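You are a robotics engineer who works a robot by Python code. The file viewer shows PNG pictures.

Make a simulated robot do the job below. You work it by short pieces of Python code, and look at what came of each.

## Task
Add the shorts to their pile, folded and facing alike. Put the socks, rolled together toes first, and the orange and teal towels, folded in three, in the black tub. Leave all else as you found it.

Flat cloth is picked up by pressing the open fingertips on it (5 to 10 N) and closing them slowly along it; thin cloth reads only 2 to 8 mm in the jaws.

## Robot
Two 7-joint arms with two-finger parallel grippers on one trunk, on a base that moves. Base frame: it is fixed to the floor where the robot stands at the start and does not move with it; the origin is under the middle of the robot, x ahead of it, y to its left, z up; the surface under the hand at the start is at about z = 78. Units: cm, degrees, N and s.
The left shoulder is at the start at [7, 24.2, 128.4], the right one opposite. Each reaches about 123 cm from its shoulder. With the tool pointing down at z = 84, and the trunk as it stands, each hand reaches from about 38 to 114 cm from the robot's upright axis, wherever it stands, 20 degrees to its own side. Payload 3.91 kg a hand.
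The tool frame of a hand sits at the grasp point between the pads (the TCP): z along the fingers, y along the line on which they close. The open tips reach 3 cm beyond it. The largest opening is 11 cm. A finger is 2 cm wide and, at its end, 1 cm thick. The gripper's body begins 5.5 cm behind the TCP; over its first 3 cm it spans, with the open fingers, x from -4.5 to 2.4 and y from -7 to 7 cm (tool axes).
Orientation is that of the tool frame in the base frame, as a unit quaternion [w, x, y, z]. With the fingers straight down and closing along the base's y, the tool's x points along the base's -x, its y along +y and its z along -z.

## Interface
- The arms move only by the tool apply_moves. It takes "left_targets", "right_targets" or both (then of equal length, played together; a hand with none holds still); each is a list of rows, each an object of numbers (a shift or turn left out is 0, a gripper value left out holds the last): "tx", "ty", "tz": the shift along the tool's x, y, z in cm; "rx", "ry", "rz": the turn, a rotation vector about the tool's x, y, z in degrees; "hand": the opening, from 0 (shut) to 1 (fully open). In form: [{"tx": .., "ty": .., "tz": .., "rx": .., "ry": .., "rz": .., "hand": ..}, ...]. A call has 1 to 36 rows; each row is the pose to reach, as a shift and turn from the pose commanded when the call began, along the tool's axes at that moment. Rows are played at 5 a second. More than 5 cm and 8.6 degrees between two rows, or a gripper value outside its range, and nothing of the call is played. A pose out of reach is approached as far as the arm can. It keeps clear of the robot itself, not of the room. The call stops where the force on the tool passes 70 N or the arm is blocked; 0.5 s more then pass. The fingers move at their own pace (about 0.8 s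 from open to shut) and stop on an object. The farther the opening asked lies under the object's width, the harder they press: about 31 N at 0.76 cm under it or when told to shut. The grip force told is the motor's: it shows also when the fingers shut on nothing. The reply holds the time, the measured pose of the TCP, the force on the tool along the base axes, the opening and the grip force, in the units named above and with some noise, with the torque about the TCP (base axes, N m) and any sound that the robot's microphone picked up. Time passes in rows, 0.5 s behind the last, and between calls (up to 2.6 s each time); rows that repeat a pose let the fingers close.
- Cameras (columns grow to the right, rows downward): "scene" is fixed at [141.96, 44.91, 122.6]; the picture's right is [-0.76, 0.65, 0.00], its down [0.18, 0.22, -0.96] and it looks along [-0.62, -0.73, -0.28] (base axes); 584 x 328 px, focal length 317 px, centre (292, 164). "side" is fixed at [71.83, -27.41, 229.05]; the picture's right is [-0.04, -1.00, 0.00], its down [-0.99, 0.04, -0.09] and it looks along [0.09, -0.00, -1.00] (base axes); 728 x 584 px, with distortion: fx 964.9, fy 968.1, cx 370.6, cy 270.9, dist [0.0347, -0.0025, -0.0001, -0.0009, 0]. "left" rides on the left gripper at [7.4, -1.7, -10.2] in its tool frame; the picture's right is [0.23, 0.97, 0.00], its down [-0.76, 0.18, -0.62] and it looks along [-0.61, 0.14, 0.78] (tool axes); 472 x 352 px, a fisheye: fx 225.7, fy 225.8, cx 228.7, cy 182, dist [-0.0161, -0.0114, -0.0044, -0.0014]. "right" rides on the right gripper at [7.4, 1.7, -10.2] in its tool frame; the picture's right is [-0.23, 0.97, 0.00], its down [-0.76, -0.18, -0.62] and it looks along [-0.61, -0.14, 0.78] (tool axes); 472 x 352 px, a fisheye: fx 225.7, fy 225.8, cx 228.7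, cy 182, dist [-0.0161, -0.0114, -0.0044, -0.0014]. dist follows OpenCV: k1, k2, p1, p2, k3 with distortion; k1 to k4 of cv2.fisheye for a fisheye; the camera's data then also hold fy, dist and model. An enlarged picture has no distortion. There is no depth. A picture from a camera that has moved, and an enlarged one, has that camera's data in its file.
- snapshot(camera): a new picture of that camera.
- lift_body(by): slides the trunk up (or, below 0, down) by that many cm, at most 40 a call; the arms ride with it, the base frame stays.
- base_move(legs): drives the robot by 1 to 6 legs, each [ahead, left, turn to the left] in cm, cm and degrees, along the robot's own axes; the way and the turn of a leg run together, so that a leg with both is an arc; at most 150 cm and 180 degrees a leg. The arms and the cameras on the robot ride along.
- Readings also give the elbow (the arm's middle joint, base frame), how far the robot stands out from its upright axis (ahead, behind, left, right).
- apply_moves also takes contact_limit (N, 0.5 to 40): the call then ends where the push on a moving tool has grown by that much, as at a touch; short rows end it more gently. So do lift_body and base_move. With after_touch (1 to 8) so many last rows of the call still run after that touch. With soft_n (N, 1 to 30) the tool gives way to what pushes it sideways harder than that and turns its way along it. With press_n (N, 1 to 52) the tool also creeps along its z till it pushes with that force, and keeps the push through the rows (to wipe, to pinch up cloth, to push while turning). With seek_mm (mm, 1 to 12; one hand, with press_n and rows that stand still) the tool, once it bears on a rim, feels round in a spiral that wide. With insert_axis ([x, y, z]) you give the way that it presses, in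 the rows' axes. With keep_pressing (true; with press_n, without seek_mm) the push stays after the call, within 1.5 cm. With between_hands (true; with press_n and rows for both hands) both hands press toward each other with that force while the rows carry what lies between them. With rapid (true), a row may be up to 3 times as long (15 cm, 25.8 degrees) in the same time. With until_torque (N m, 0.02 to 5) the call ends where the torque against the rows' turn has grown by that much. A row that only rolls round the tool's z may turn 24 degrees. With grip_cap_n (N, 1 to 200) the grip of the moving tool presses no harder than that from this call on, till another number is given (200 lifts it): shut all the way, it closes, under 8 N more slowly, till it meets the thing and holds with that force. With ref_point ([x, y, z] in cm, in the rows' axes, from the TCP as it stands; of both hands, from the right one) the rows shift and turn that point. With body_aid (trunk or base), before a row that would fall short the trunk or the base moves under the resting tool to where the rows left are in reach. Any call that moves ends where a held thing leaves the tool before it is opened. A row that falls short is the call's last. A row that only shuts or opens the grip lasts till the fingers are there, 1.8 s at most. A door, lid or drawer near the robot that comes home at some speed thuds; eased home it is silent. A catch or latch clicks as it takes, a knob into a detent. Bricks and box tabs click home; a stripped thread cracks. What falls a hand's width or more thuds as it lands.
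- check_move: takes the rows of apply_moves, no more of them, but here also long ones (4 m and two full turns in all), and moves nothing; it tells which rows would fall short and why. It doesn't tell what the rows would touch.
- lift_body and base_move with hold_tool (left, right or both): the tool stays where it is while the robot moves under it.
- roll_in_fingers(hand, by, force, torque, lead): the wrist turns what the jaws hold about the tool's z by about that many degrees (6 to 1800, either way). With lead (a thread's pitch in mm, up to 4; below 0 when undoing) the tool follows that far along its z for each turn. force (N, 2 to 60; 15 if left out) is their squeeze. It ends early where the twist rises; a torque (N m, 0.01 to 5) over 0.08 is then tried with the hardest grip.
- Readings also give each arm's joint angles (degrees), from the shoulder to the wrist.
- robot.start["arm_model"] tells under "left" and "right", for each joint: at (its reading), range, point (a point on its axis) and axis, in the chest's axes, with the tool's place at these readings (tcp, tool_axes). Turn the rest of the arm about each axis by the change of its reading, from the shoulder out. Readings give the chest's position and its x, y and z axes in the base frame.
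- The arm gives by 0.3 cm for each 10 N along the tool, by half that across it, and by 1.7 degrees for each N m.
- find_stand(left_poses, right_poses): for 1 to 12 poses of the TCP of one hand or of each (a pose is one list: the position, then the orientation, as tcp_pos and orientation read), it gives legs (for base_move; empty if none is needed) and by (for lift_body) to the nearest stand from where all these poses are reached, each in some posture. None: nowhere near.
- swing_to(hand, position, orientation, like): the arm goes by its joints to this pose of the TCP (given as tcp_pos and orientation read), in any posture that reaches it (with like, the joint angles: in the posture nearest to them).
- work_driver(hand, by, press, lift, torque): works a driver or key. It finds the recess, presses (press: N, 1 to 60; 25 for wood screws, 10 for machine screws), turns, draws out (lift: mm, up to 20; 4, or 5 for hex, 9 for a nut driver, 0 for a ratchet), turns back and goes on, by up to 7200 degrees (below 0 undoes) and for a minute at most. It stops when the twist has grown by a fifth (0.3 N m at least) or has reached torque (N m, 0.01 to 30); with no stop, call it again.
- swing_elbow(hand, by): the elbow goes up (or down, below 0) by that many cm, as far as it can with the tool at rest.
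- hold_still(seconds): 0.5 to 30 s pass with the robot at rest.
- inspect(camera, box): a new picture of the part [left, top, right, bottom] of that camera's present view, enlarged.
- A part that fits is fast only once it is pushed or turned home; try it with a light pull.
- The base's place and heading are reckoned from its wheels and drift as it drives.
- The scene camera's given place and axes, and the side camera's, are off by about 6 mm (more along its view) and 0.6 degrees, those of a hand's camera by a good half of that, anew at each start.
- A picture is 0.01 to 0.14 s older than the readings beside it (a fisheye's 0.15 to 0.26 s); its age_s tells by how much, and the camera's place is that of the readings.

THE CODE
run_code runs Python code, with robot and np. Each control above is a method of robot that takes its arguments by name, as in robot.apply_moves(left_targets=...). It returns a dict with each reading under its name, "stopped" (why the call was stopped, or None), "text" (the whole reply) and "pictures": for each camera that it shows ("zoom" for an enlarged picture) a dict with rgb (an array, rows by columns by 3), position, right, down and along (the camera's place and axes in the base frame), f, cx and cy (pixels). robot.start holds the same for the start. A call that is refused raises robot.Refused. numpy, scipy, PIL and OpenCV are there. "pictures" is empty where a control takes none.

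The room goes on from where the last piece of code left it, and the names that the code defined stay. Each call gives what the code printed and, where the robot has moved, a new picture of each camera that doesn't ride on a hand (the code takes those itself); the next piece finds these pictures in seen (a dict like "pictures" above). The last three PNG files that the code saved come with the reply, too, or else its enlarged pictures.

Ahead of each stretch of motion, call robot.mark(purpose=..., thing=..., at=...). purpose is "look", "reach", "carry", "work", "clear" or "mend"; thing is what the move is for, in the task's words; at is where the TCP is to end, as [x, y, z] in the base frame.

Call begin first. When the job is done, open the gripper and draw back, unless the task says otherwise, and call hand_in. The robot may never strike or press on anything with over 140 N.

Request:
begin()

```text
The code runs in /workdir/runs/start0.
time: 0.0
left_tcp_pos: [91.38, 10.29, 129.1]
left_orientation: [-0.001, 0.0, 1.0, 0.001]
left_ft_force: [0.0, 0.0, 0.0]
left_moment: [0.0, 0.0, 0.0]
left_grip_width: 10.98
left_gripper_force: 0.1
left_joint angles: [104.3, 27.3, -90.6, 76.0, -79.4, 98.5, -130.5]
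left_elbow: [55.2, 45.7, 140.6]
right_tcp_pos: [67.57, -52.04, 124.38]
right_orientation: [-0.001, 0.0, 1.0, 0.0]
right_ft_force: [0.0, 0.0, 0.0]
right_moment: [0.0, 0.0, 0.0]
right_grip_width: 10.98
right_gripper_force: 0.0
right_joint angles: [115.0, 75.0, -101.7, 108.1, -80.4, 99.5, -146.7]
right_elbow: [23.2, -75.5, 135.1]
trunk travel left (down, up): [-72.9, 21.1]
robot x, y, heading: [-0.18, -0.1, -0.3]
stands out: [97.0, 27.0, 54.0, 84.0]
chest position: [1.24, -0.37, 128.3]
chest axes: [[1.0, 0.0, -0.0096], [0.0, 1.0, 0.0029], [0.0096, -0.0029, 0.9999]]
at 0 s; pictures: scene, side
```

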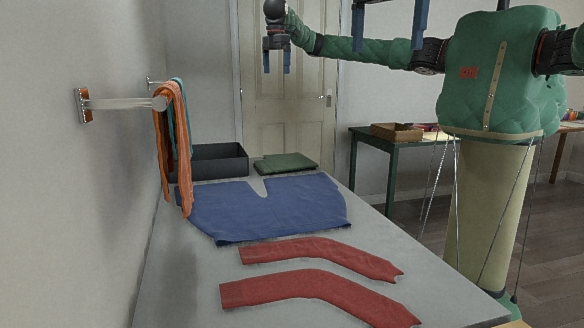

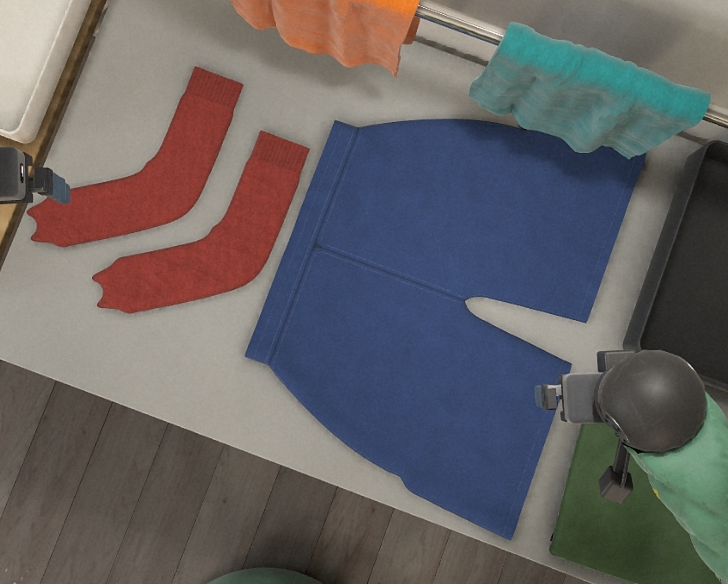

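```python
import json, cv2
from PIL import Image
print(robot.start.keys())
for k,v in robot.start.items():
    if k not in ('pictures','text'): print(k, v)
for k,p in robot.start['pictures'].items():
    print(k, {a:b for a,b in p.items() if a!='rgb'})
def save(p,name,scale=1):
    a = p['rgb'] if isinstance(p,dict) else p
    im=Image.fromarray(np.asarray(a).astype(np.uint8))
    if scale!=1: im=im.resize((int(im.width*scale),int(im.height*scale)),Image.LANCZOS)
    im.save(name)
r=robot.inspect(camera='scene',box=[160,120,350,230]); z1=r['pictures']['zoom']; save(z1,'z1.png')
print({a:b for a,b in z1.items() if a!='rgb'}, z1['rgb'].shape)
r=robot.snapshot(camera='right'); pr=r['pictures']['right']; save(pr,'r.png',2)
print({a:b for a,b in pr.items() if a!='rgb'})
r=robot.snapshot(camera='left'); pl=r['pictures']['left']; save(pl,'l.png',2)
```

```text
dict_keys(['stopped', 'text', 'time', 'left_tcp_pos', 'left_orientation', 'left_ft_force', 'left_moment', 'left_grip_width', 'left_gripper_force', 'left_joint angles', 'left_elbow', 'right_tcp_pos', 'right_orientation', 'right_ft_force', 'right_moment', 'right_grip_width', 'right_gripper_force', 'right_joint angles', 'right_elbow', 'trunk travel left (down, up)', 'robot x, y, heading', 'stands out', 'chest position', 'chest axes', 'pictures', 'arm_model'])
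stopped None
time 0.0
left_tcp_pos [91.38, 10.29, 129.1]
left_orientation [-0.001, 0.0, 1.0, 0.001]
left_ft_force [0.0, 0.0, 0.0]
left_moment [0.0, 0.0, 0.0]
left_grip_width 10.98
left_gripper_force 0.1
left_joint angles [104.3, 27.3, -90.6, 76.0, -79.4, 98.5, -130.5]
left_elbow [55.2, 45.7, 140.6]
right_tcp_pos [67.57, -52.04, 124.38]
right_orientation [-0.001, 0.0, 1.0, 0.0]
right_ft_force [0.0, 0.0, 0.0]
right_moment [0.0, 0.0, 0.0]
right_grip_width 10.98
right_gripper_force 0.0
right_joint angles [115.0, 75.0, -101.7, 108.1, -80.4, 99.5, -146.7]
right_elbow [23.2, -75.5, 135.1]
trunk travel left (down, up) [-72.9, 21.1]
robot x, y, heading [-0.18, -0.1, -0.3]
stands out [97.0, 27.0, 54.0, 84.0]
chest position [1.24, -0.37, 128.3]
chest axes [[1.0, 0.0, -0.0096], [0.0, 1.0, 0.0029], [0.0096, -0.0029, 0.9999]]
arm_model {'left': {'at': [104.31, 27.29, -90.57, 76.0, -79.35, 98.45, -130.54], 'range': [[-66.0, 170.0], [-23.0, 147.0], [-147.0, 147.0], [2.0, 144.0], [-164.0, 164.0], [-115.0, 115.0], [-172.0, 172.0]], 'point': [[5.76, 15.96, 0.09], [5.76, 24.62, 0.06], [19.7, 32.07, 3.74], [53.87, 46.16, 12.72], [66.79, 36.62, 16.03], [88.52, 11.13, 21.53], [88.63, 11.1, 16.03]], 'axis': [[0.0, -1.0, 0.0029], [-0.2564, 0.0028, 0.9666], [-0.859, -0.4592, -0.2266], [0.252, 0.006, -0.9677], [-0.6403, 0.7508, -0.1621], [0.7597, 0.6502, 0.011], [-0.0183, 0.0045, 0.9998]], 'slides': [False, False, False, False, False, False, False], 'tcp': [88.87, 11.04, 2.54], 'tool_axes': [[-0.9998, -0.0002, -0.0183], [-0.0001, 1.0, -0.0045], [0.0183, -0.0045, -0.9998]]}, 'right': {'at': [114.95, 74.99, -101.68, 108.13, -80.42, 99.52, -146.71], 'range': [[-66.0, 170.0], [-23.0, 147.0], [-147.0, 147.0], [2.0, 144.0], [-164.0, 164.0], [-115.0, 115.0], [-172.0, 172.0]], 'point': [[5.76, -15.21, 0.18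], [5.76, -23.88, 0.2], [9.55, -39.54, 2.06], [21.89, -75.15, 7.22], [36.93, -69.6, 10.71], [64.81, -51.2, 16.72], [64.91, -51.23, 11.22]], 'axis': [[0.0, -1.0, 0.0029], [0.4306, -0.0026, -0.9025], [0.2337, -0.9656, 0.1143], [-0.2452, 0.0552, 0.9679], [0.8214, 0.5422, 0.1771], [-0.5486, 0.836, -0.0147], [0.018, -0.0058, -0.9998]], 'slides': [False, False, False, False, False, False, False], 'tcp': [65.15, -51.31, -2.28], 'tool_axes': [[-0.9998, 0.0001, -0.018], [0.0002, 1.0, -0.0058], [0.018, -0.0058, -0.9998]]}}
scene {'position': array([141.96,  44.91, 122.6 ]), 'right': array([-0.7642,  0.645 ,  0.    ]), 'down': array([ 0.1819,  0.2155, -0.9594]), 'along': array([-0.6188, -0.7332, -0.282 ]), 'f': 317.4, 'cx': 292.0, 'cy': 164.0, 'age_s': 0.034}
right {'position': array([ 60.08, -50.3 , 134.54]), 'right': array([ 0.2287,  0.9735, -0.0018]), 'down': array([ 0.7615, -0.1778,  0.6233]), 'along': array([ 0.6065, -0.1439, -0.7819]), 'f': 225.7, 'cx': 228.7, 'cy': 182.0, 'fy': 225.8, 'dist': array([-0.0161, -0.0114, -0.0044, -0.0014]), 'model': 'fisheye', 'age_s': 0.249}
left {'position': array([ 84.03,   8.57, 139.27]), 'right': array([-2.262e-01,  9.741e-01, -6.000e-04]), 'down': array([0.7618, 0.1773, 0.6231]), 'along': array([ 0.6071,  0.1404, -0.7822]), 'f': 225.7, 'cx': 228.7, 'cy': 182.0, 'fy': 225.8, 'dist': array([-0.0161, -0.0114, -0.0044, -0.0014]), 'model': 'fisheye', 'age_s': 0.188}
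side {'position': array([ 71.83, -27.41, 229.05]), 'right': array([-0.0429, -0.9991,  0.    ]), 'down': array([-0.9947,  0.0427, -0.0936]), 'along': array([ 0.0935, -0.004 , -0.9956]), 'f': 964.9, 'cx': 370.6, 'cy': 270.9, 'fy': 968.1, 'dist': array([ 0.0347, -0.0025, -0.0001, -0.0009,  0.    ]), 'model': 'radial', 'age_s': 0.023}
{'position': array([141.96,  44.91, 122.6 ]), 'right': array([-0.7642,  0.645 ,  0.    ]), 'down': array([ 0.1819,  0.2155, -0.9594]), 'along': array([-0.6188, -0.7332, -0.282 ]), 'f': 946.4, 'cx': 402.3, 'cy': 131.2, 'age_s': 0.034} (328, 584, 3)
{'position': array([ 60.08, -50.3 , 134.54]), 'right': array([ 0.2287,  0.9735, -0.0018]), 'down': array([ 0.7615, -0.1778,  0.6233]), 'along': array([ 0.6065, -0.1439, -0.7819]), 'f': 225.7, 'cx': 228.7, 'cy': 182.0, 'fy': 225.8, 'dist': array([-0.0161, -0.0114, -0.0044, -0.0014]), 'model': 'fisheye', 'age_s': 0.249}
at 0 s; pictures: z1.png, r.png, l.png
```

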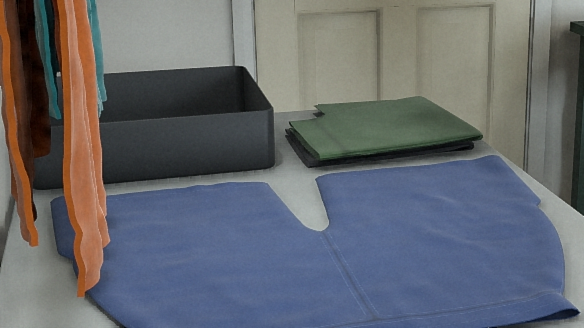

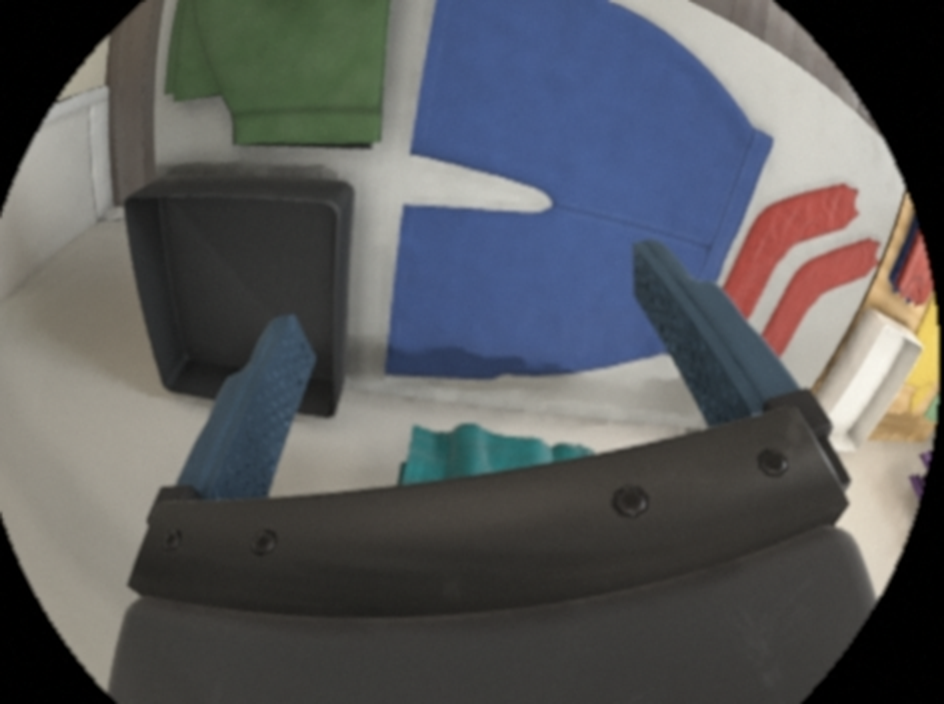

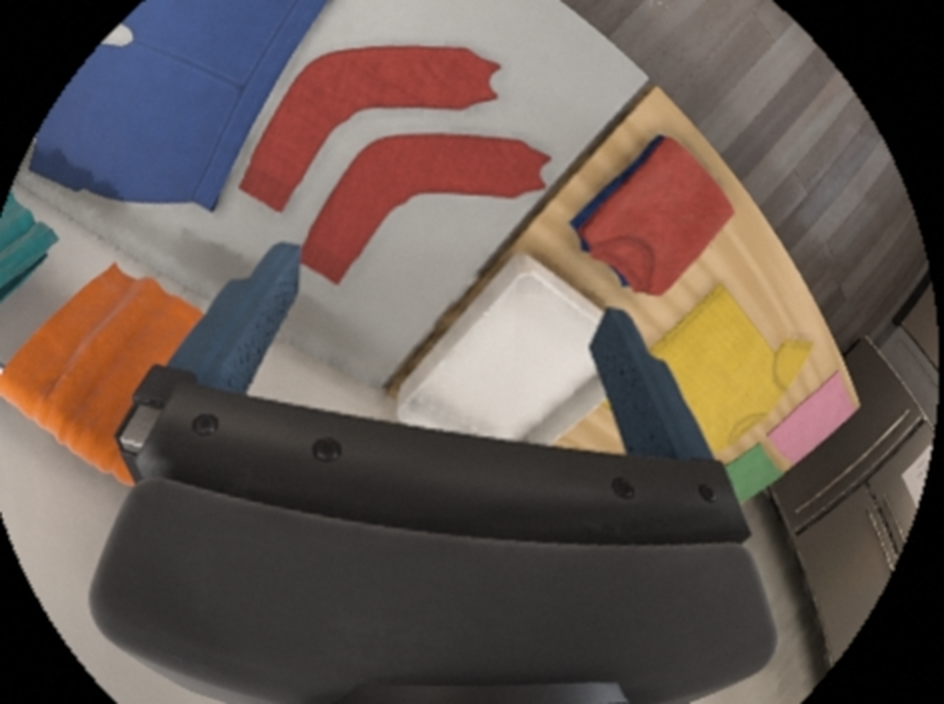

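```python
r=robot.inspect(camera='scene',box=[245,140,325,185]); z_pile=r['pictures']['zoom']; save(z_pile,'z1.png',2)
r=robot.inspect(camera='right',box=[60,0,220,120]); z_pr=r['pictures']['zoom']; save(z_pr,'z2.png',2)
r=robot.inspect(camera='side',box=[520,400,728,584]); z_ps=r['pictures']['zoom']; save(z_ps,'z3.png',1.5)
```

```text
at 0 s; pictures: z1.png, z2.png, z3.png
```

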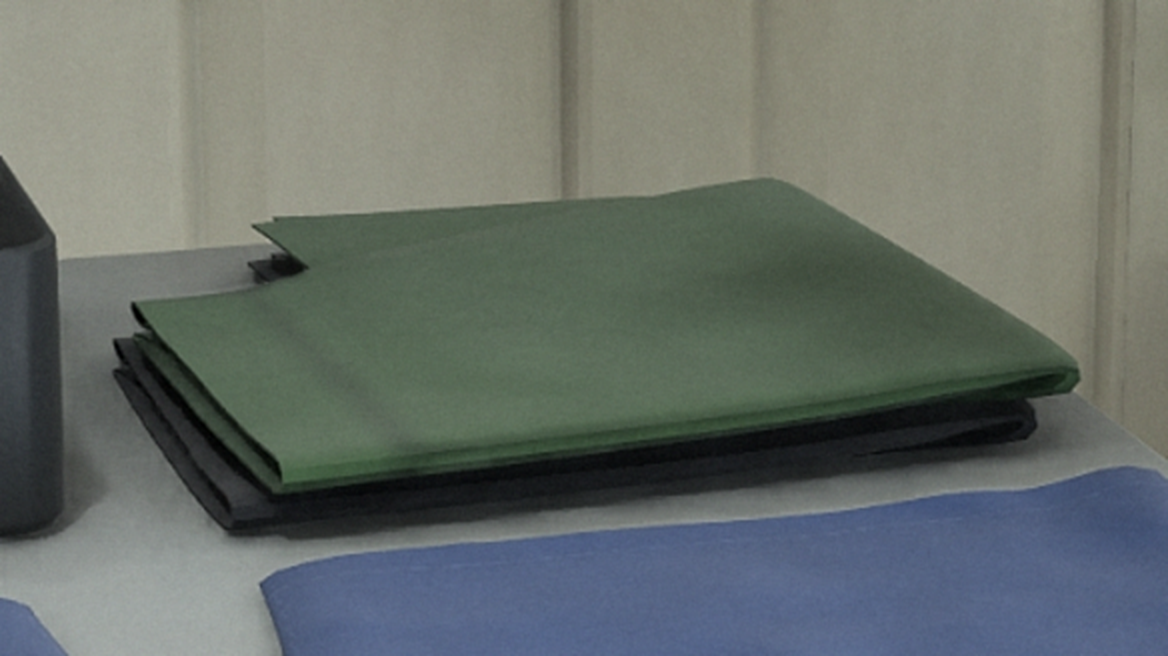

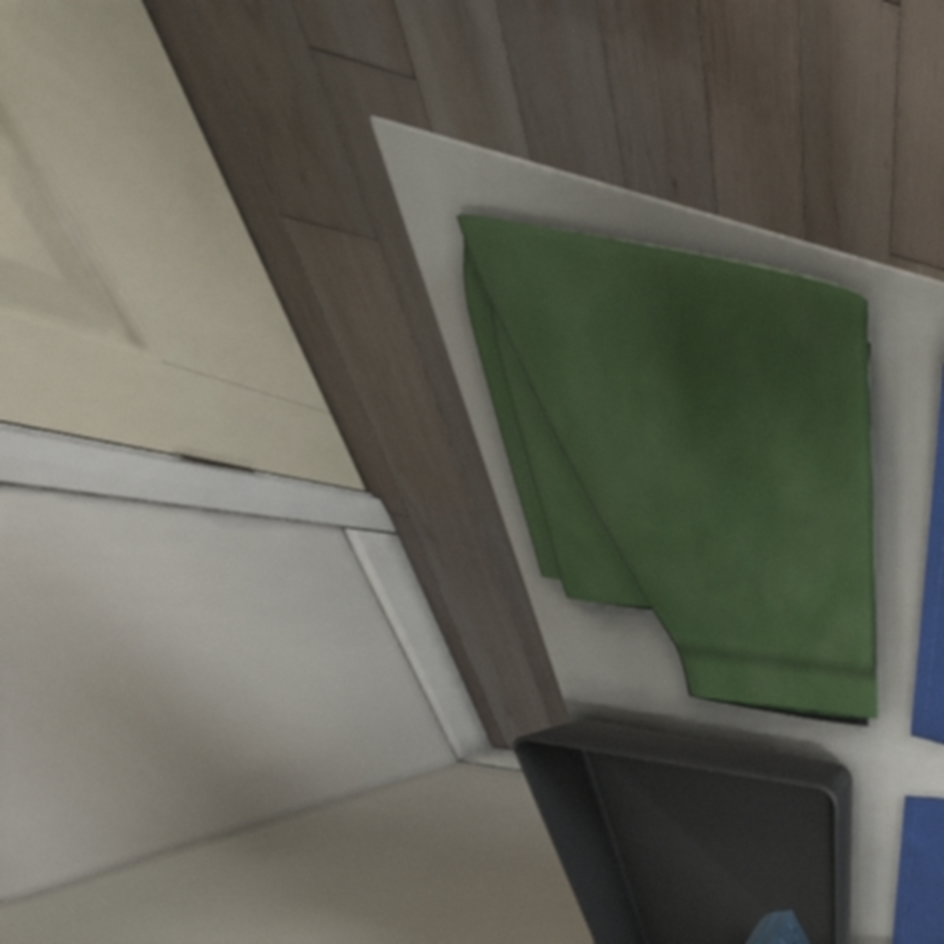

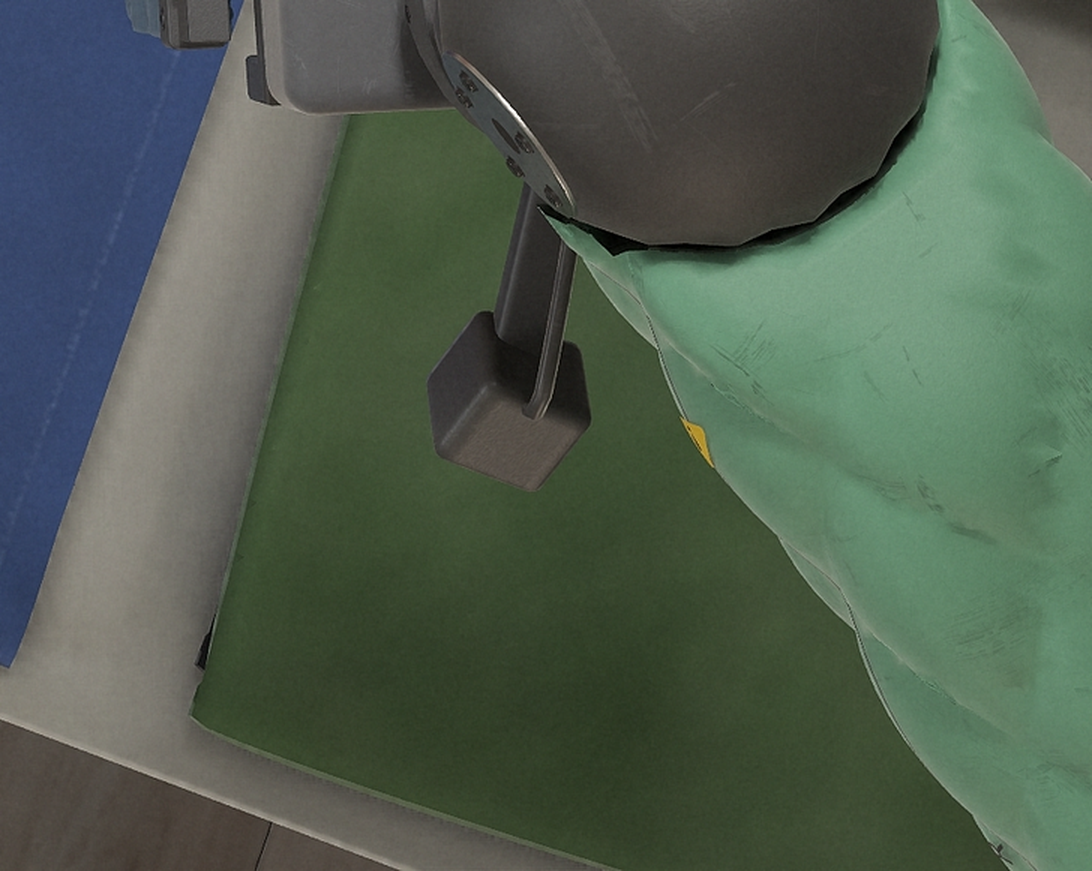

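```python
def project(p,P):
    P=np.asarray(P,float); d=P-np.asarray(p['position'])
    x=d@np.asarray(p['right']); y=d@np.asarray(p['down']); z=d@np.asarray(p['along'])
    f=p['f']; fy=p.get('fy',f); m=p.get('model')
    if m=='fisheye':
        k=p['dist']; r=np.sqrt(x*x+y*y)+1e-9; th=np.arctan2(r,z)
        td=th*(1+k[0]*th**2+k[1]*th**4+k[2]*th**6+k[3]*th**8)
        u=f*td*x/r+p['cx']; v=fy*td*y/r+p['cy']
        bad=th>1.35
    else:
        a=x/z;b=y/z
        if m=='radial':
            k=p['dist']; r2=a*a+b*b; s=1+k[0]*r2+k[1]*r2*r2+k[4]*r2**3
            a,b=a*s+2*k[2]*a*b+k[3]*(r2+2*a*a), b*s+k[2]*(r2+2*b*b)+2*k[3]*a*b
        u=f*a+p['cx']; v=fy*b+p['cy']; bad=z<=0
    u=np.where(bad,-1e4,u); v=np.where(bad,-1e4,v)
    return np.stack([u,v],-1)
def ray(p,u,v):
    f=p['f']; fy=p.get('fy',f); m=p.get('model')
    K=np.array([[f,0,p['cx']],[0,fy,p['cy']],[0,0,1.]])
    if m=='fisheye':
        a=(u-p['cx'])/f;b=(v-p['cy'])/fy; td=np.hypot(a,b); th=td;k=p['dist']
        for _ in range(30): th=td/(1+k[0]*th**2+k[1]*th**4+k[2]*th**6+k[3]*th**8)
        d=np.array([np.sin(th)*a/(td+1e-9),np.sin(th)*b/(td+1e-9),np.cos(th)])
    elif m=='radial':
        q=cv2.undistortPoints(np.array([[[u,v]]],float),K,np.array(p['dist'],float))[0,0]; d=np.array([q[0],q[1],1])
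    else: d=np.array([(u-p['cx'])/f,(v-p['cy'])/fy,1])
    w=d[0]*np.asarray(p['right'])+d[1]*np.asarray(p['down'])+d[2]*np.asarray(p['along'])
    return np.asarray(p['position'],float), w/np.linalg.norm(w)
def hit(p,u,v,z=78):
    o,w=ray(p,u,v); return o+w*(z-o[2])/w[2]
def tri(*obs):
    A=np.zeros((3,3));b=np.zeros(3);rs=[ray(*o) for o in obs]
    for o,w in rs:
        M=np.eye(3)-np.outer(w,w);A+=M;b+=M@o
    X=np.linalg.solve(A,b)
    return X,[round(float(np.linalg.norm(np.cross(X-o,w))),2) for o,w in rs]
side0=robot.start['pictures']['side']; scene0=robot.start['pictures']['scene']
a=hit(side0,0,360);b=hit(side0,572,583)
print(a,b,np.degrees(np.arctan2(*(a-b)[[1,0]])))
print('wall',hit(side0,420,45),hit(side0,660,150))
```

```text
[74.66580886 29.93649964 78.        ] [ 37.27267055 -56.57240339  78.        ] 66.62377240494034
wall [121.92590333 -37.49990576  78.        ] [103.22309424 -74.71400247  78.        ]
at 0 s; pictures: none, as the robot has not moved
```

```python
from PIL import ImageDraw
TA=np.radians(-23.4)
EU=np.array([np.cos(TA),np.sin(TA),0]); EV=np.array([-np.sin(TA),np.cos(TA),0]); EZ=np.array([0,0,1.])
def W(u,v,z): return u*EU+v*EV+z*EZ
def T(P): P=np.asarray(P,float); return np.array([P@EU,P@EV,P[2]])
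def ortho(p,u0,u1,v0,v1,z=78,s=8,grid=10,name=None,pts=None):
    us=u1-(np.arange(int((u1-u0)*s))+.5)/s; vs=v1-(np.arange(int((v1-v0)*s))+.5)/s
    Vg,Ug=np.meshgrid(vs,us)
    P=Ug[...,None]*EU+Vg[...,None]*EV+z*EZ
    q=project(p,P).astype(np.float32)
    im=cv2.remap(np.ascontiguousarray(p['rgb']).astype(np.uint8),q[...,0],q[...,1],cv2.INTER_CUBIC)
    if name:
        I=Image.fromarray(im); d=ImageDraw.Draw(I,'RGBA')
        if grid:
            for u in np.arange(np.ceil(u0/grid)*grid,u1,grid):
                y=(u1-u)*s; d.line([(0,y),(I.width,y)],fill=(255,255,0,70)); d.text((2,y-11),'u%g'%u,fill=(255,255,0,255))
            for v in np.arange(np.ceil(v0/grid)*grid,v1,grid):
                x=(v1-v)*s; d.line([(x,0),(x,I.height)],fill=(255,255,0,70)); d.text((x+2,2),'v%g'%v,fill=(255,255,0,255))
        for (u,v) in (pts or []):
            x=(v1-v)*s;y=(u1-u)*s; d.ellipse([x-3,y-3,x+3,y+3],outline=(255,255,255,255))
        I.save(name)
    return im
ortho(side0,45,135,-70,80,name='o1.png')
ortho(pr,45,135,-80,70,name='o2.png')
ortho(pl,45,135,0,150,name='o3.png')
print(T(a),T(b))
```

```text
[56.63567378 57.12772951 78.        ] [ 56.67477648 -37.11682241  78.        ]
at 0 s; pictures: o1.png, o2.png, o3.png
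```

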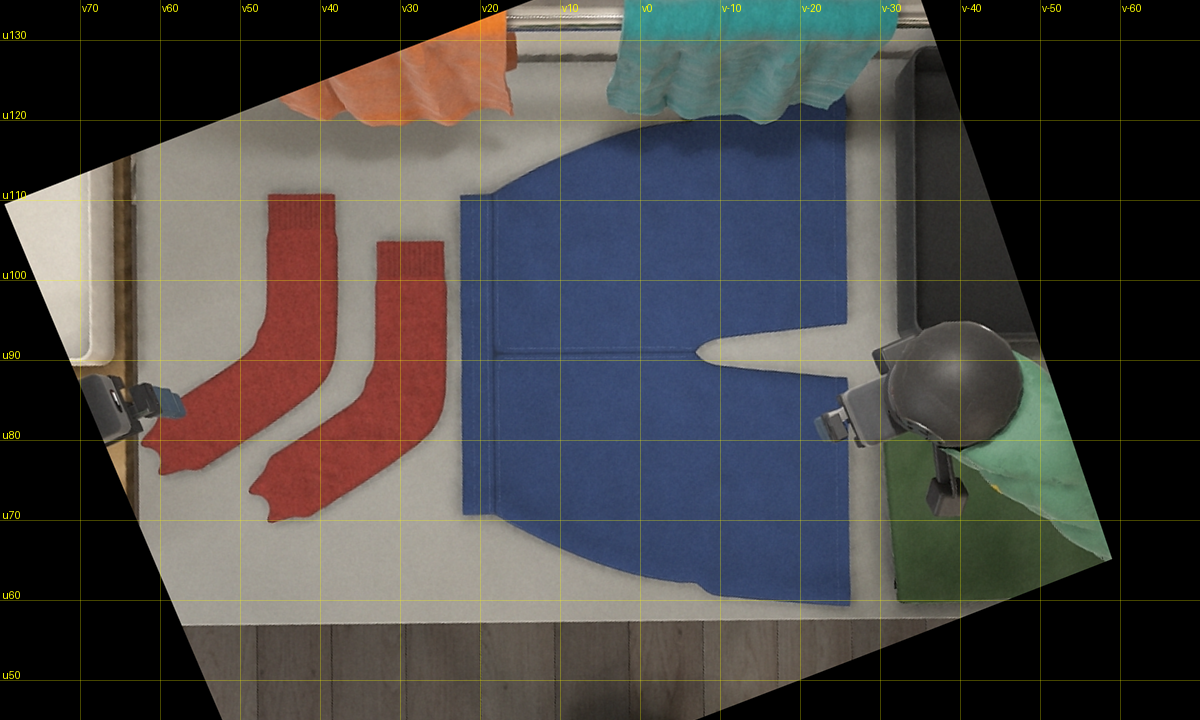

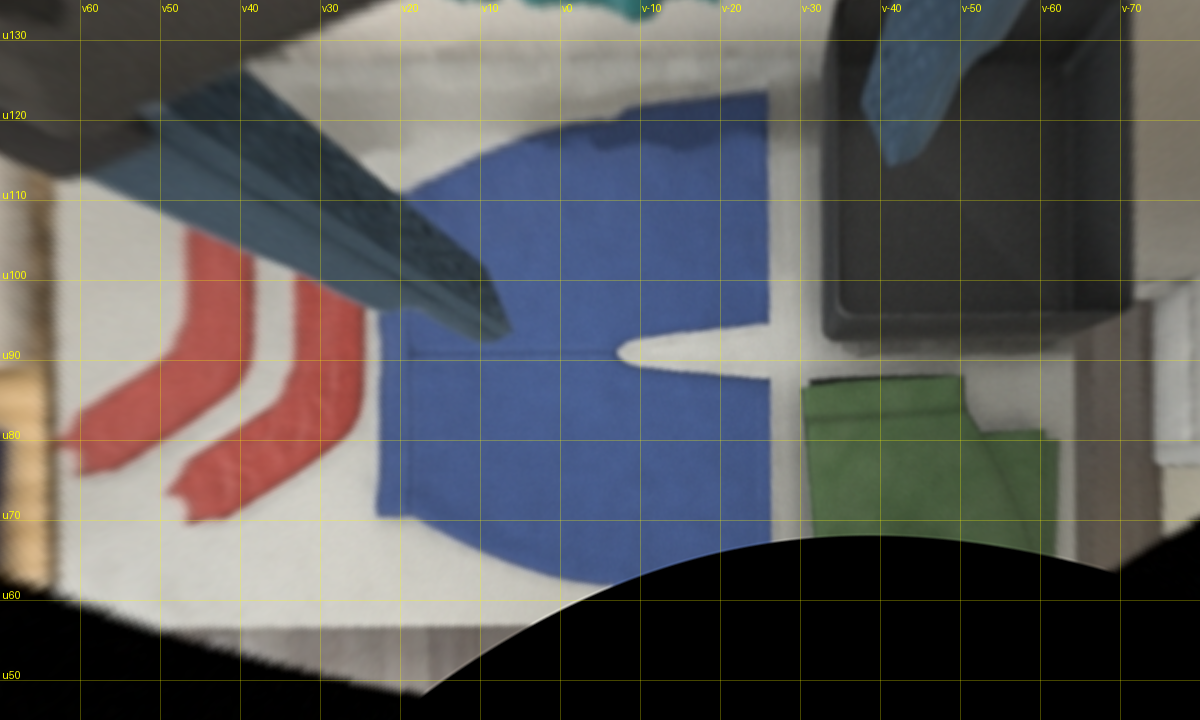

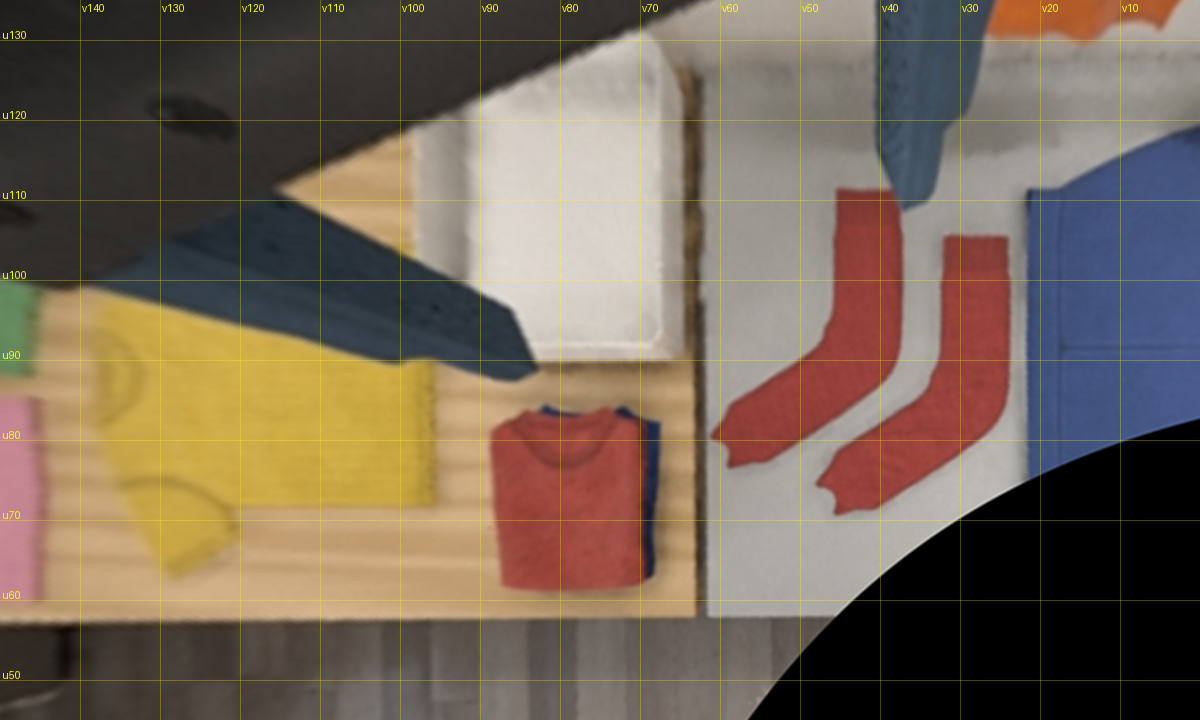

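```python
r=robot.inspect(camera='scene',box=[60,60,290,230]); z_rail=r['pictures']['zoom']; save(z_rail,'z1.png',2)
r=robot.inspect(camera='side',box=[400,0,728,200]); z_teal=r['pictures']['zoom']; save(z_teal,'z2.png',1.5)
r=robot.inspect(camera='side',box=[200,0,520,130]); z_or=r['pictures']['zoom']; save(z_or,'z3.png',1.5)
print(z_rail['rgb'].shape,z_teal['rgb'].shape,z_or['rgb'].shape)
```

```text
(328, 584, 3) (581, 728, 3) (581, 728, 3)
at 0 s; pictures: z1.png, z2.png, z3.png
```

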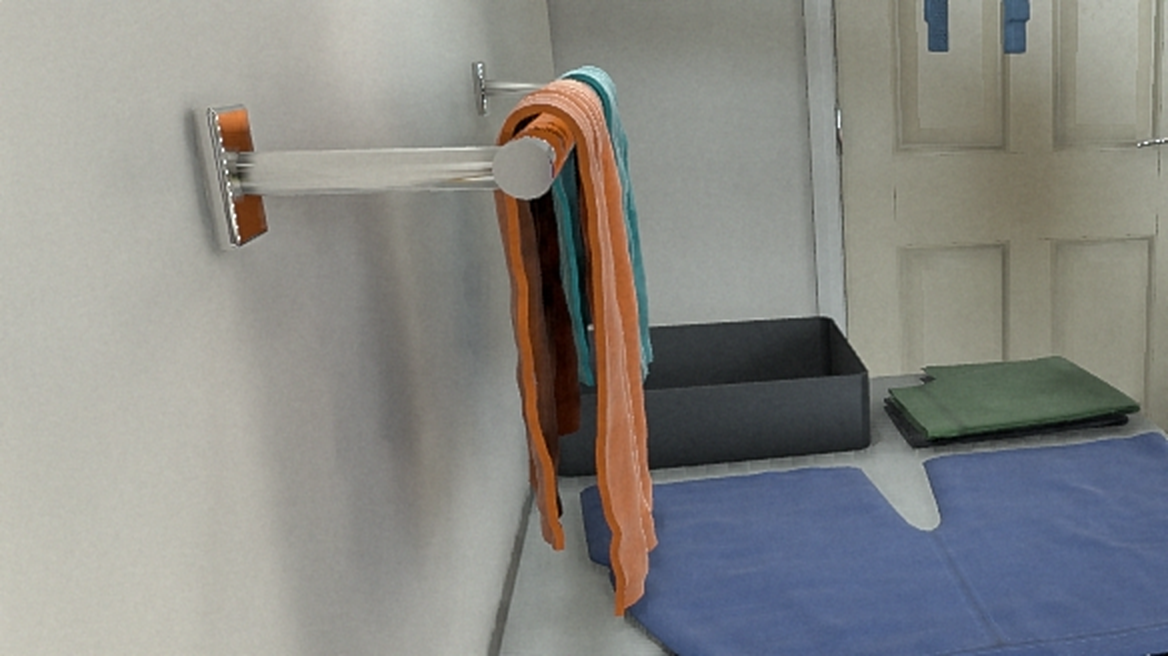

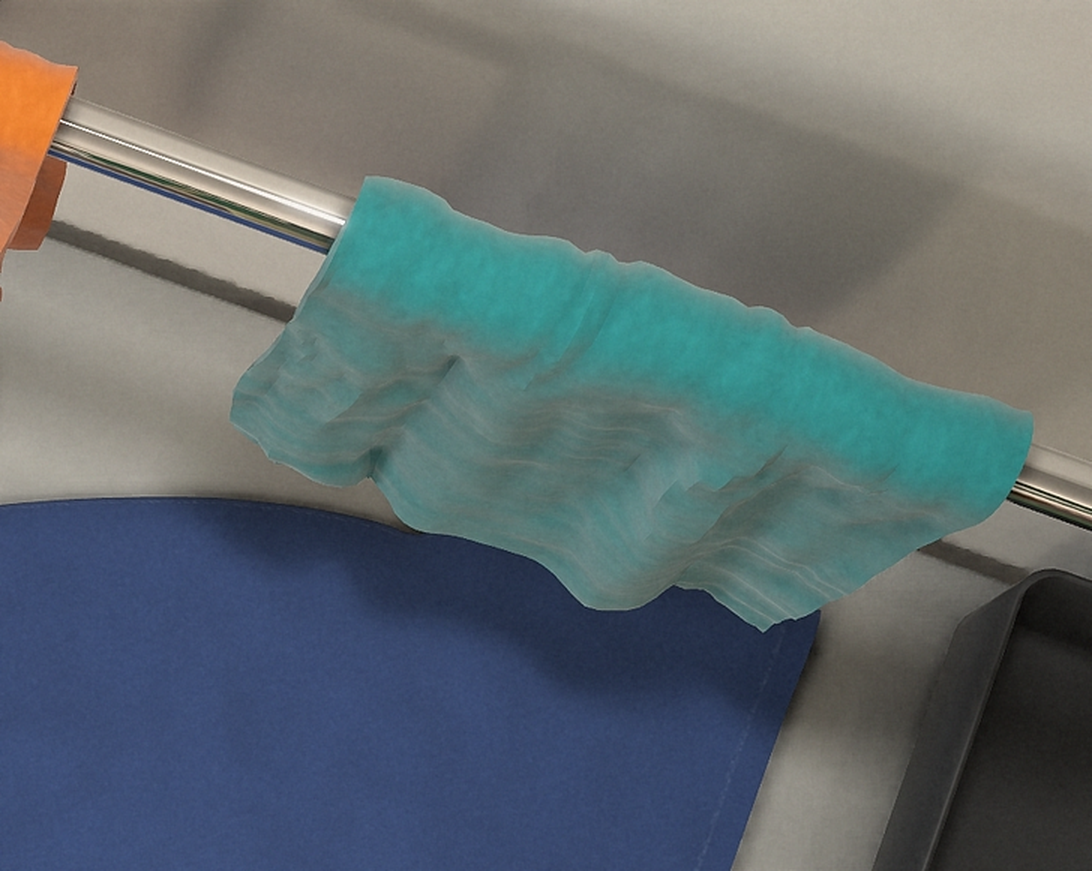

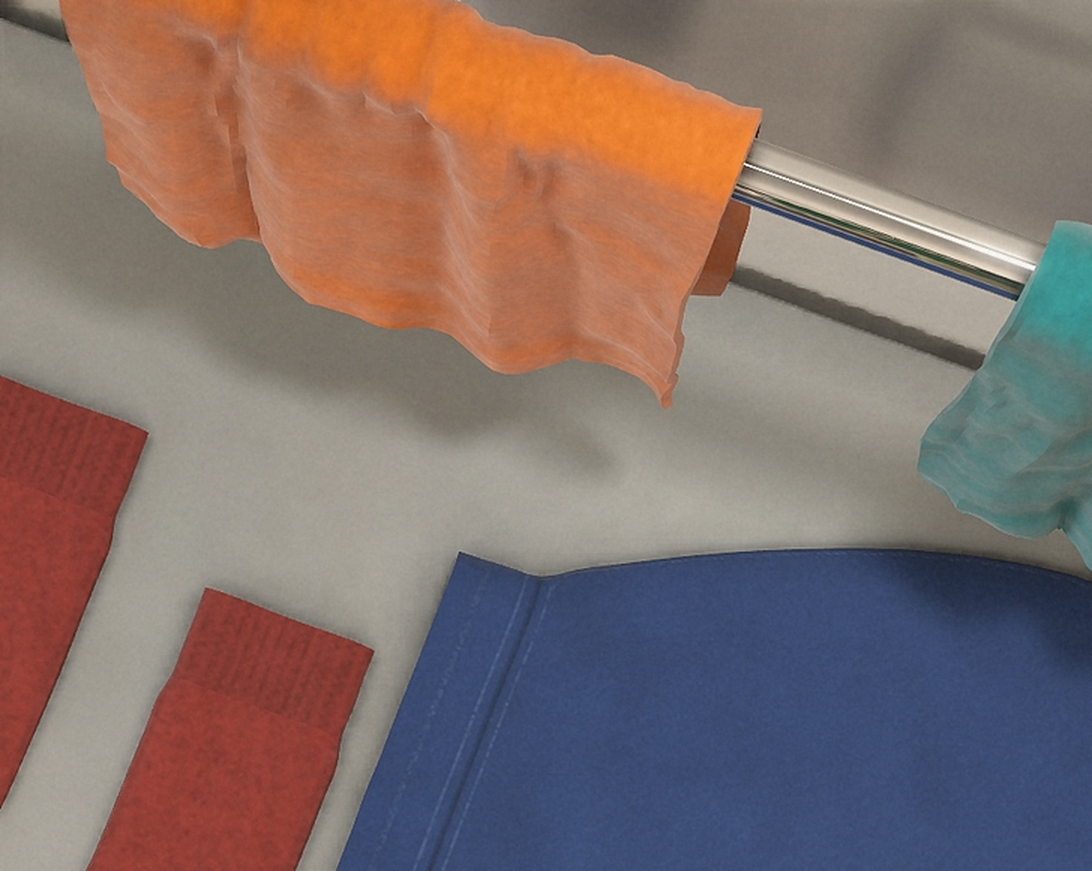

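```python
np.set_printoptions(precision=2,suppress=True)
def tt(name,*obs):
    X,e=tri(*obs); print(name,T(X),e); return X
# orange front-left bottom corner
tt('orange FL bottom',(z_rail,621/2,614/2),(z_or,108/1.5,162/1.5))
tt('orange FR bottom',(z_rail,652/2,548/2),(z_or,668/1.5,406/1.5))
tt('orange BR bottom',(z_rail,575/2,432/2),(z_or,722/1.5,294/1.5))
tt('teal FR bottom',(z_teal,765/1.5,630/1.5),(pr,414/2,427/2))
tt('teal FR bottom',(z_teal,765/1.5,630/1.5),(z_rail,650/2,365/2))
tt('teal FL bottom',(z_teal,232/1.5,415/1.5),(pl,58/2,236/2))
tt('orange FR',(z_or,668/1.5,406/1.5),(pl,115/2,264/2))
# rail: planes
def plane_u(p,u,v,U):
    o,w=ray(p,u,v); t=(U-o@EU)/(w@EU); return T(o+t*w)
for z in [108,112,116,118,120]:
    print(z,T(hit(z_teal,200/1.5,175/1.5,z)),T(hit(z_rail,524/2,168/2,z)))
print('scene cam',T(scene0['position']),'side',T(side0['position']))
# tub corners
tt('tub near-left top',(z1,273,108),(pr,346/2,197/2))
tt('tub near-right top',(z1,243,67),(pr,128/2,203/2))
tt('tub far-left top',(z_teal,1035/1.5,575/1.5),(pr,334/2,414/2))
tt('pile waist L',(z_pile,283/2,463/2),(z_pr,876/2,716/2))
tt('pile waist R',(z_pile,133/2,303/2),(z_pr,692/2,695/2))
tt('pile fold L',(z_pile,1077/2,368/2),(z_pr,866/2,299/2),(z_ps,193/1.5,713/1.5))
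tt('pile fold R',(z_pile,770/2,178/2),(z_pr,459/2,215/2))
tt('pile hem',(z_pile,252/2,224/2),(z_pr,566/2,597/2))
```

```text
orange FL bottom [116.42  39.76  95.94] [0.32, 0.32]
orange FR bottom [116.21  14.91  89.32] [1.03, 1.03]
orange BR bottom [119.74  13.77  97.56] [0.31, 0.31]
teal FR bottom [116.11 -20.4   96.03] [0.09, 0.09]
teal FR bottom [115.9  -20.69  93.41] [0.91, 0.91]
teal FL bottom [116.51   3.57  95.98] [0.28, 0.28]
orange FR [116.06  14.64  94.24] [0.27, 0.27]
108 [121.57   8.16 108.  ] [128.29 -62.95 108.  ]
112 [120.09   8.   112.  ] [123.95 -18.96 112.  ]
116 [118.61   7.85 116.  ] [119.61  25.02 116.  ]
118 [117.87   7.77 118.  ] [117.44  47.01 118.  ]
120 [117.13   7.69 120.  ] [115.27  69.01 120.  ]
scene cam [112.45  97.6  122.6 ] side [ 76.81   3.37 229.05]
tub near-left top [ 91.96 -31.99  87.6 ] [0.66, 0.66]
tub near-right top [ 93.08 -62.15  87.6 ] [0.29, 0.29]
tub far-left top [125.45 -32.47  86.95] [0.07, 0.07]
pile waist L [ 86.18 -29.76  81.  ] [0.27, 0.27]
pile waist R [ 87.43 -48.65  80.91] [0.07, 0.07]
pile fold L [ 60.31 -31.77  81.24] [0.36, 0.38, 0.22]
pile fold R [ 61.72 -58.58  80.92] [0.45, 0.45]
pile hem [ 81.28 -58.95  80.53] [0.11, 0.11]
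at 0 s; pictures: none, as the robot has not moved
```

```python
r=robot.inspect(camera='scene',box=[200,205,360,295]); save(r['pictures']['zoom'],'z1.png',2)
r=robot.inspect(camera='scene',box=[330,245,440,328]); save(r['pictures']['zoom'],'z2.png',2)
r=robot.inspect(camera='side',box=[10,50,330,330]); z_socks=r['pictures']['zoom']; save(z_socks,'z3.png',1.5)
```

```text
at 0 s; pictures: z1.png, z2.png, z3.png
```

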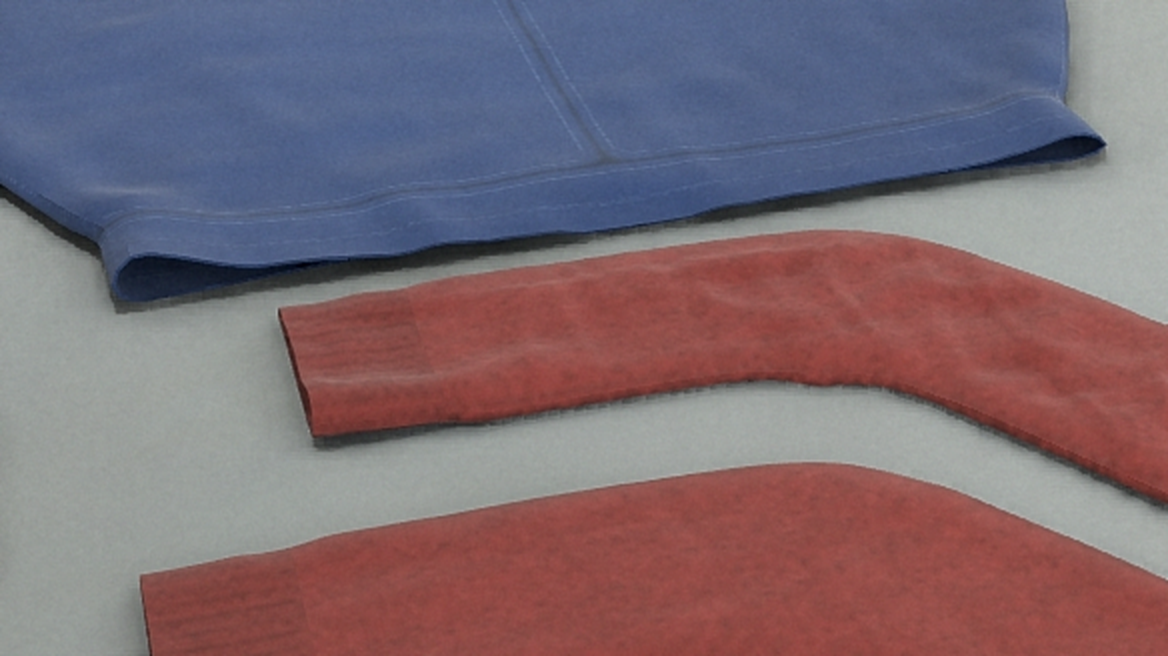

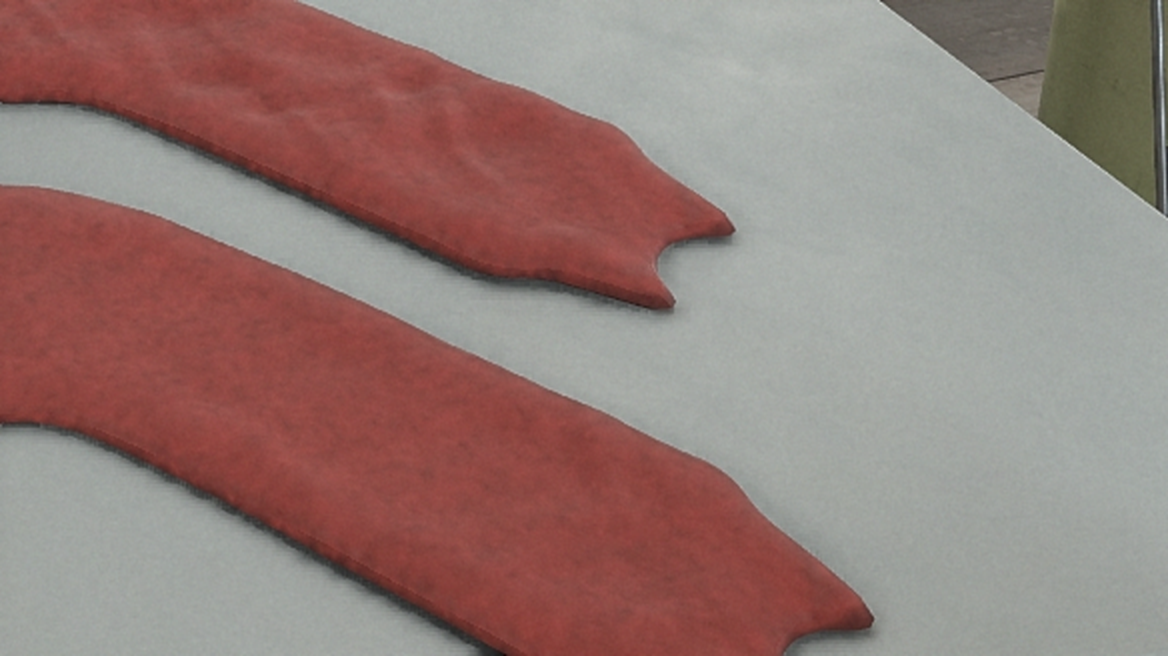

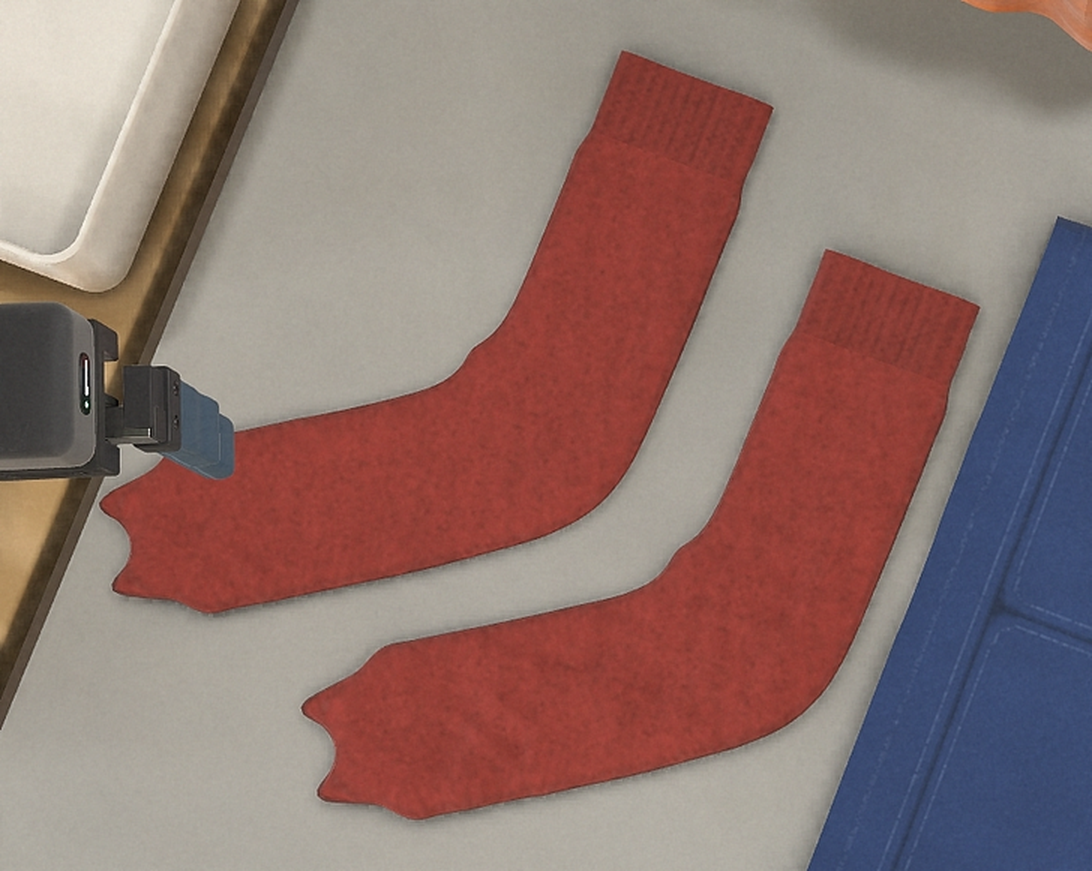

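```python
from scipy.spatial.transform import Rotation as Rot, Slerp
from scipy.interpolate import PchipInterpolator, CubicSpline
from scipy.optimize import least_squares
S=dict(robot.start)
RT=np.stack([EU,EV,EZ],1)   # table -> base
def q2R(q): return Rot.from_quat([q[1],q[2],q[3],q[0]]).as_matrix()
def R2q(R): q=Rot.from_matrix(R).as_quat(); return [float(q[3]),float(q[0]),float(q[1]),float(q[2])]
def rot(ax,deg): 
    ax={'u':[1,0,0],'v':[0,1,0],'z':[0,0,1]}.get(ax,ax) if isinstance(ax,str) else ax
    ax=np.asarray(ax,float); return Rot.from_rotvec(ax/np.linalg.norm(ax)*np.radians(deg)).as_matrix()
R0=np.diag([-1.,1,-1])
def down(yaw=0): return rot('z',yaw)@R0     # in table frame; yaw 0: camera toward robot, closing along v
OFF=np.zeros(3); OYAW=0.0   # true table coords = told table coords corrected by these
def toB(p,R=None):
    C=rot('z',-OYAW); pb=RT@(C@(np.asarray(p,float)-OFF))
    return pb if R is None else (pb,RT@C@R)
def fromB(p,R=None):
    C=rot('z',OYAW); pt=C@(RT.T@np.asarray(p,float))+OFF
    return pt if R is None else (pt,C@RT.T@R)
def pose(h): return fromB(S[h+'_tcp_pos'],q2R(S[h+'_orientation']))
def tip(h):
    p,R=pose(h); return p+3*R[:,2]
def upd(r,show=True):
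    for k,v in r.items():
        if k!='pictures': S[k]=v
    if show: status()
    return r
def status():
    print('t',S['time'],'stopped',S['stopped'],'base',S.get('robot x, y, heading'))
    for h in ('left','right'):
        p,R=pose(h)
        print(' ',h,'tip',tip(h),'z',R[:,2],'x',R[:,0],'F',RT.T@np.array(S[h+'_ft_force']),'w',S[h+'_grip_width'],'g',S[h+'_gripper_force'],'q',S[h+'_joint angles'])
    for l in S['text'].split('\n'):
        if not any(l.startswith(k) for k in ('time','left_','right_','trunk','robot x','stands','chest','at ')): print('  >',l)
def rows_of(h,seq,start=None):
    # seq: list of (tip position, R, opening cm or None) in table frame
    p0,Rs=start or pose(h); out=[]
    for t,R,w in seq:
        p=np.asarray(t,float)-3*R[:,2]
        d=Rs.T@(p-p0); rv=np.degrees(Rot.from_matrix(Rs.T@R).as_rotvec())
        row=dict(tx=float(d[0]),ty=float(d[1]),tz=float(d[2]),rx=float(rv[0]),ry=float(rv[1]),rz=float(rv[2]))
        if w is not None: row['hand']=float(np.clip(w/11,0,1))
        out.append(row)
    return out
AM=robot.start['arm_model']
def fk(h,q,full=False):
    m=AM[h]; R=np.eye(3); t=np.zeros(3); pts=[]
    for i in range(7):
        a=np.array(m['axis'][i]); c=np.array(m['point'][i]); pts.append(R@c+t)
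        Ri=Rot.from_rotvec(a/np.linalg.norm(a)*np.radians(q[i]-m['at'][i])).as_matrix()
        t=R@(c-Ri@c)+t; R=R@Ri
    p=R@np.array(m['tcp'])+t; Rt=R@np.array(m['tool_axes']).T
    return (p,Rt,pts) if full else (p,Rt)
for h in ('left','right'):
    p,R=fk(h,S[h+'_joint angles']); C=np.array(S['chest axes']).T
    print(C@p+np.array(S['chest position']), S[h+'_tcp_pos'])
def pq(t,R):
    pb,Rb=toB(np.asarray(t,float)-3*R[:,2],R); return [float(x) for x in pb]+R2q(Rb)
print(robot.find_stand(left_poses=[pq([73,19,78],down(90)),pq([57,19,80],down(90)),pq([93,19,80],down(90))],
   right_poses=[pq([62,-23,78],down(-90)),pq([46,-23,80],down(-90)),pq([75,-23,108],down(-90)),pq([105,-23,80],down(-90))]))
```

```text
[ 90.14  10.71 129.98] [91.38, 10.29, 129.1]
[ 66.38 -51.7  125.28] [67.57, -52.04, 124.38]
{'stopped': None, 'text': 'legs: [[22.5, 0.0, 0.0]]\nby: 10.0', 'legs': [[22.5, 0.0, 0.0]], 'by': 10.0, 'pictures': {}}
at 0 s; pictures: scene, side
```

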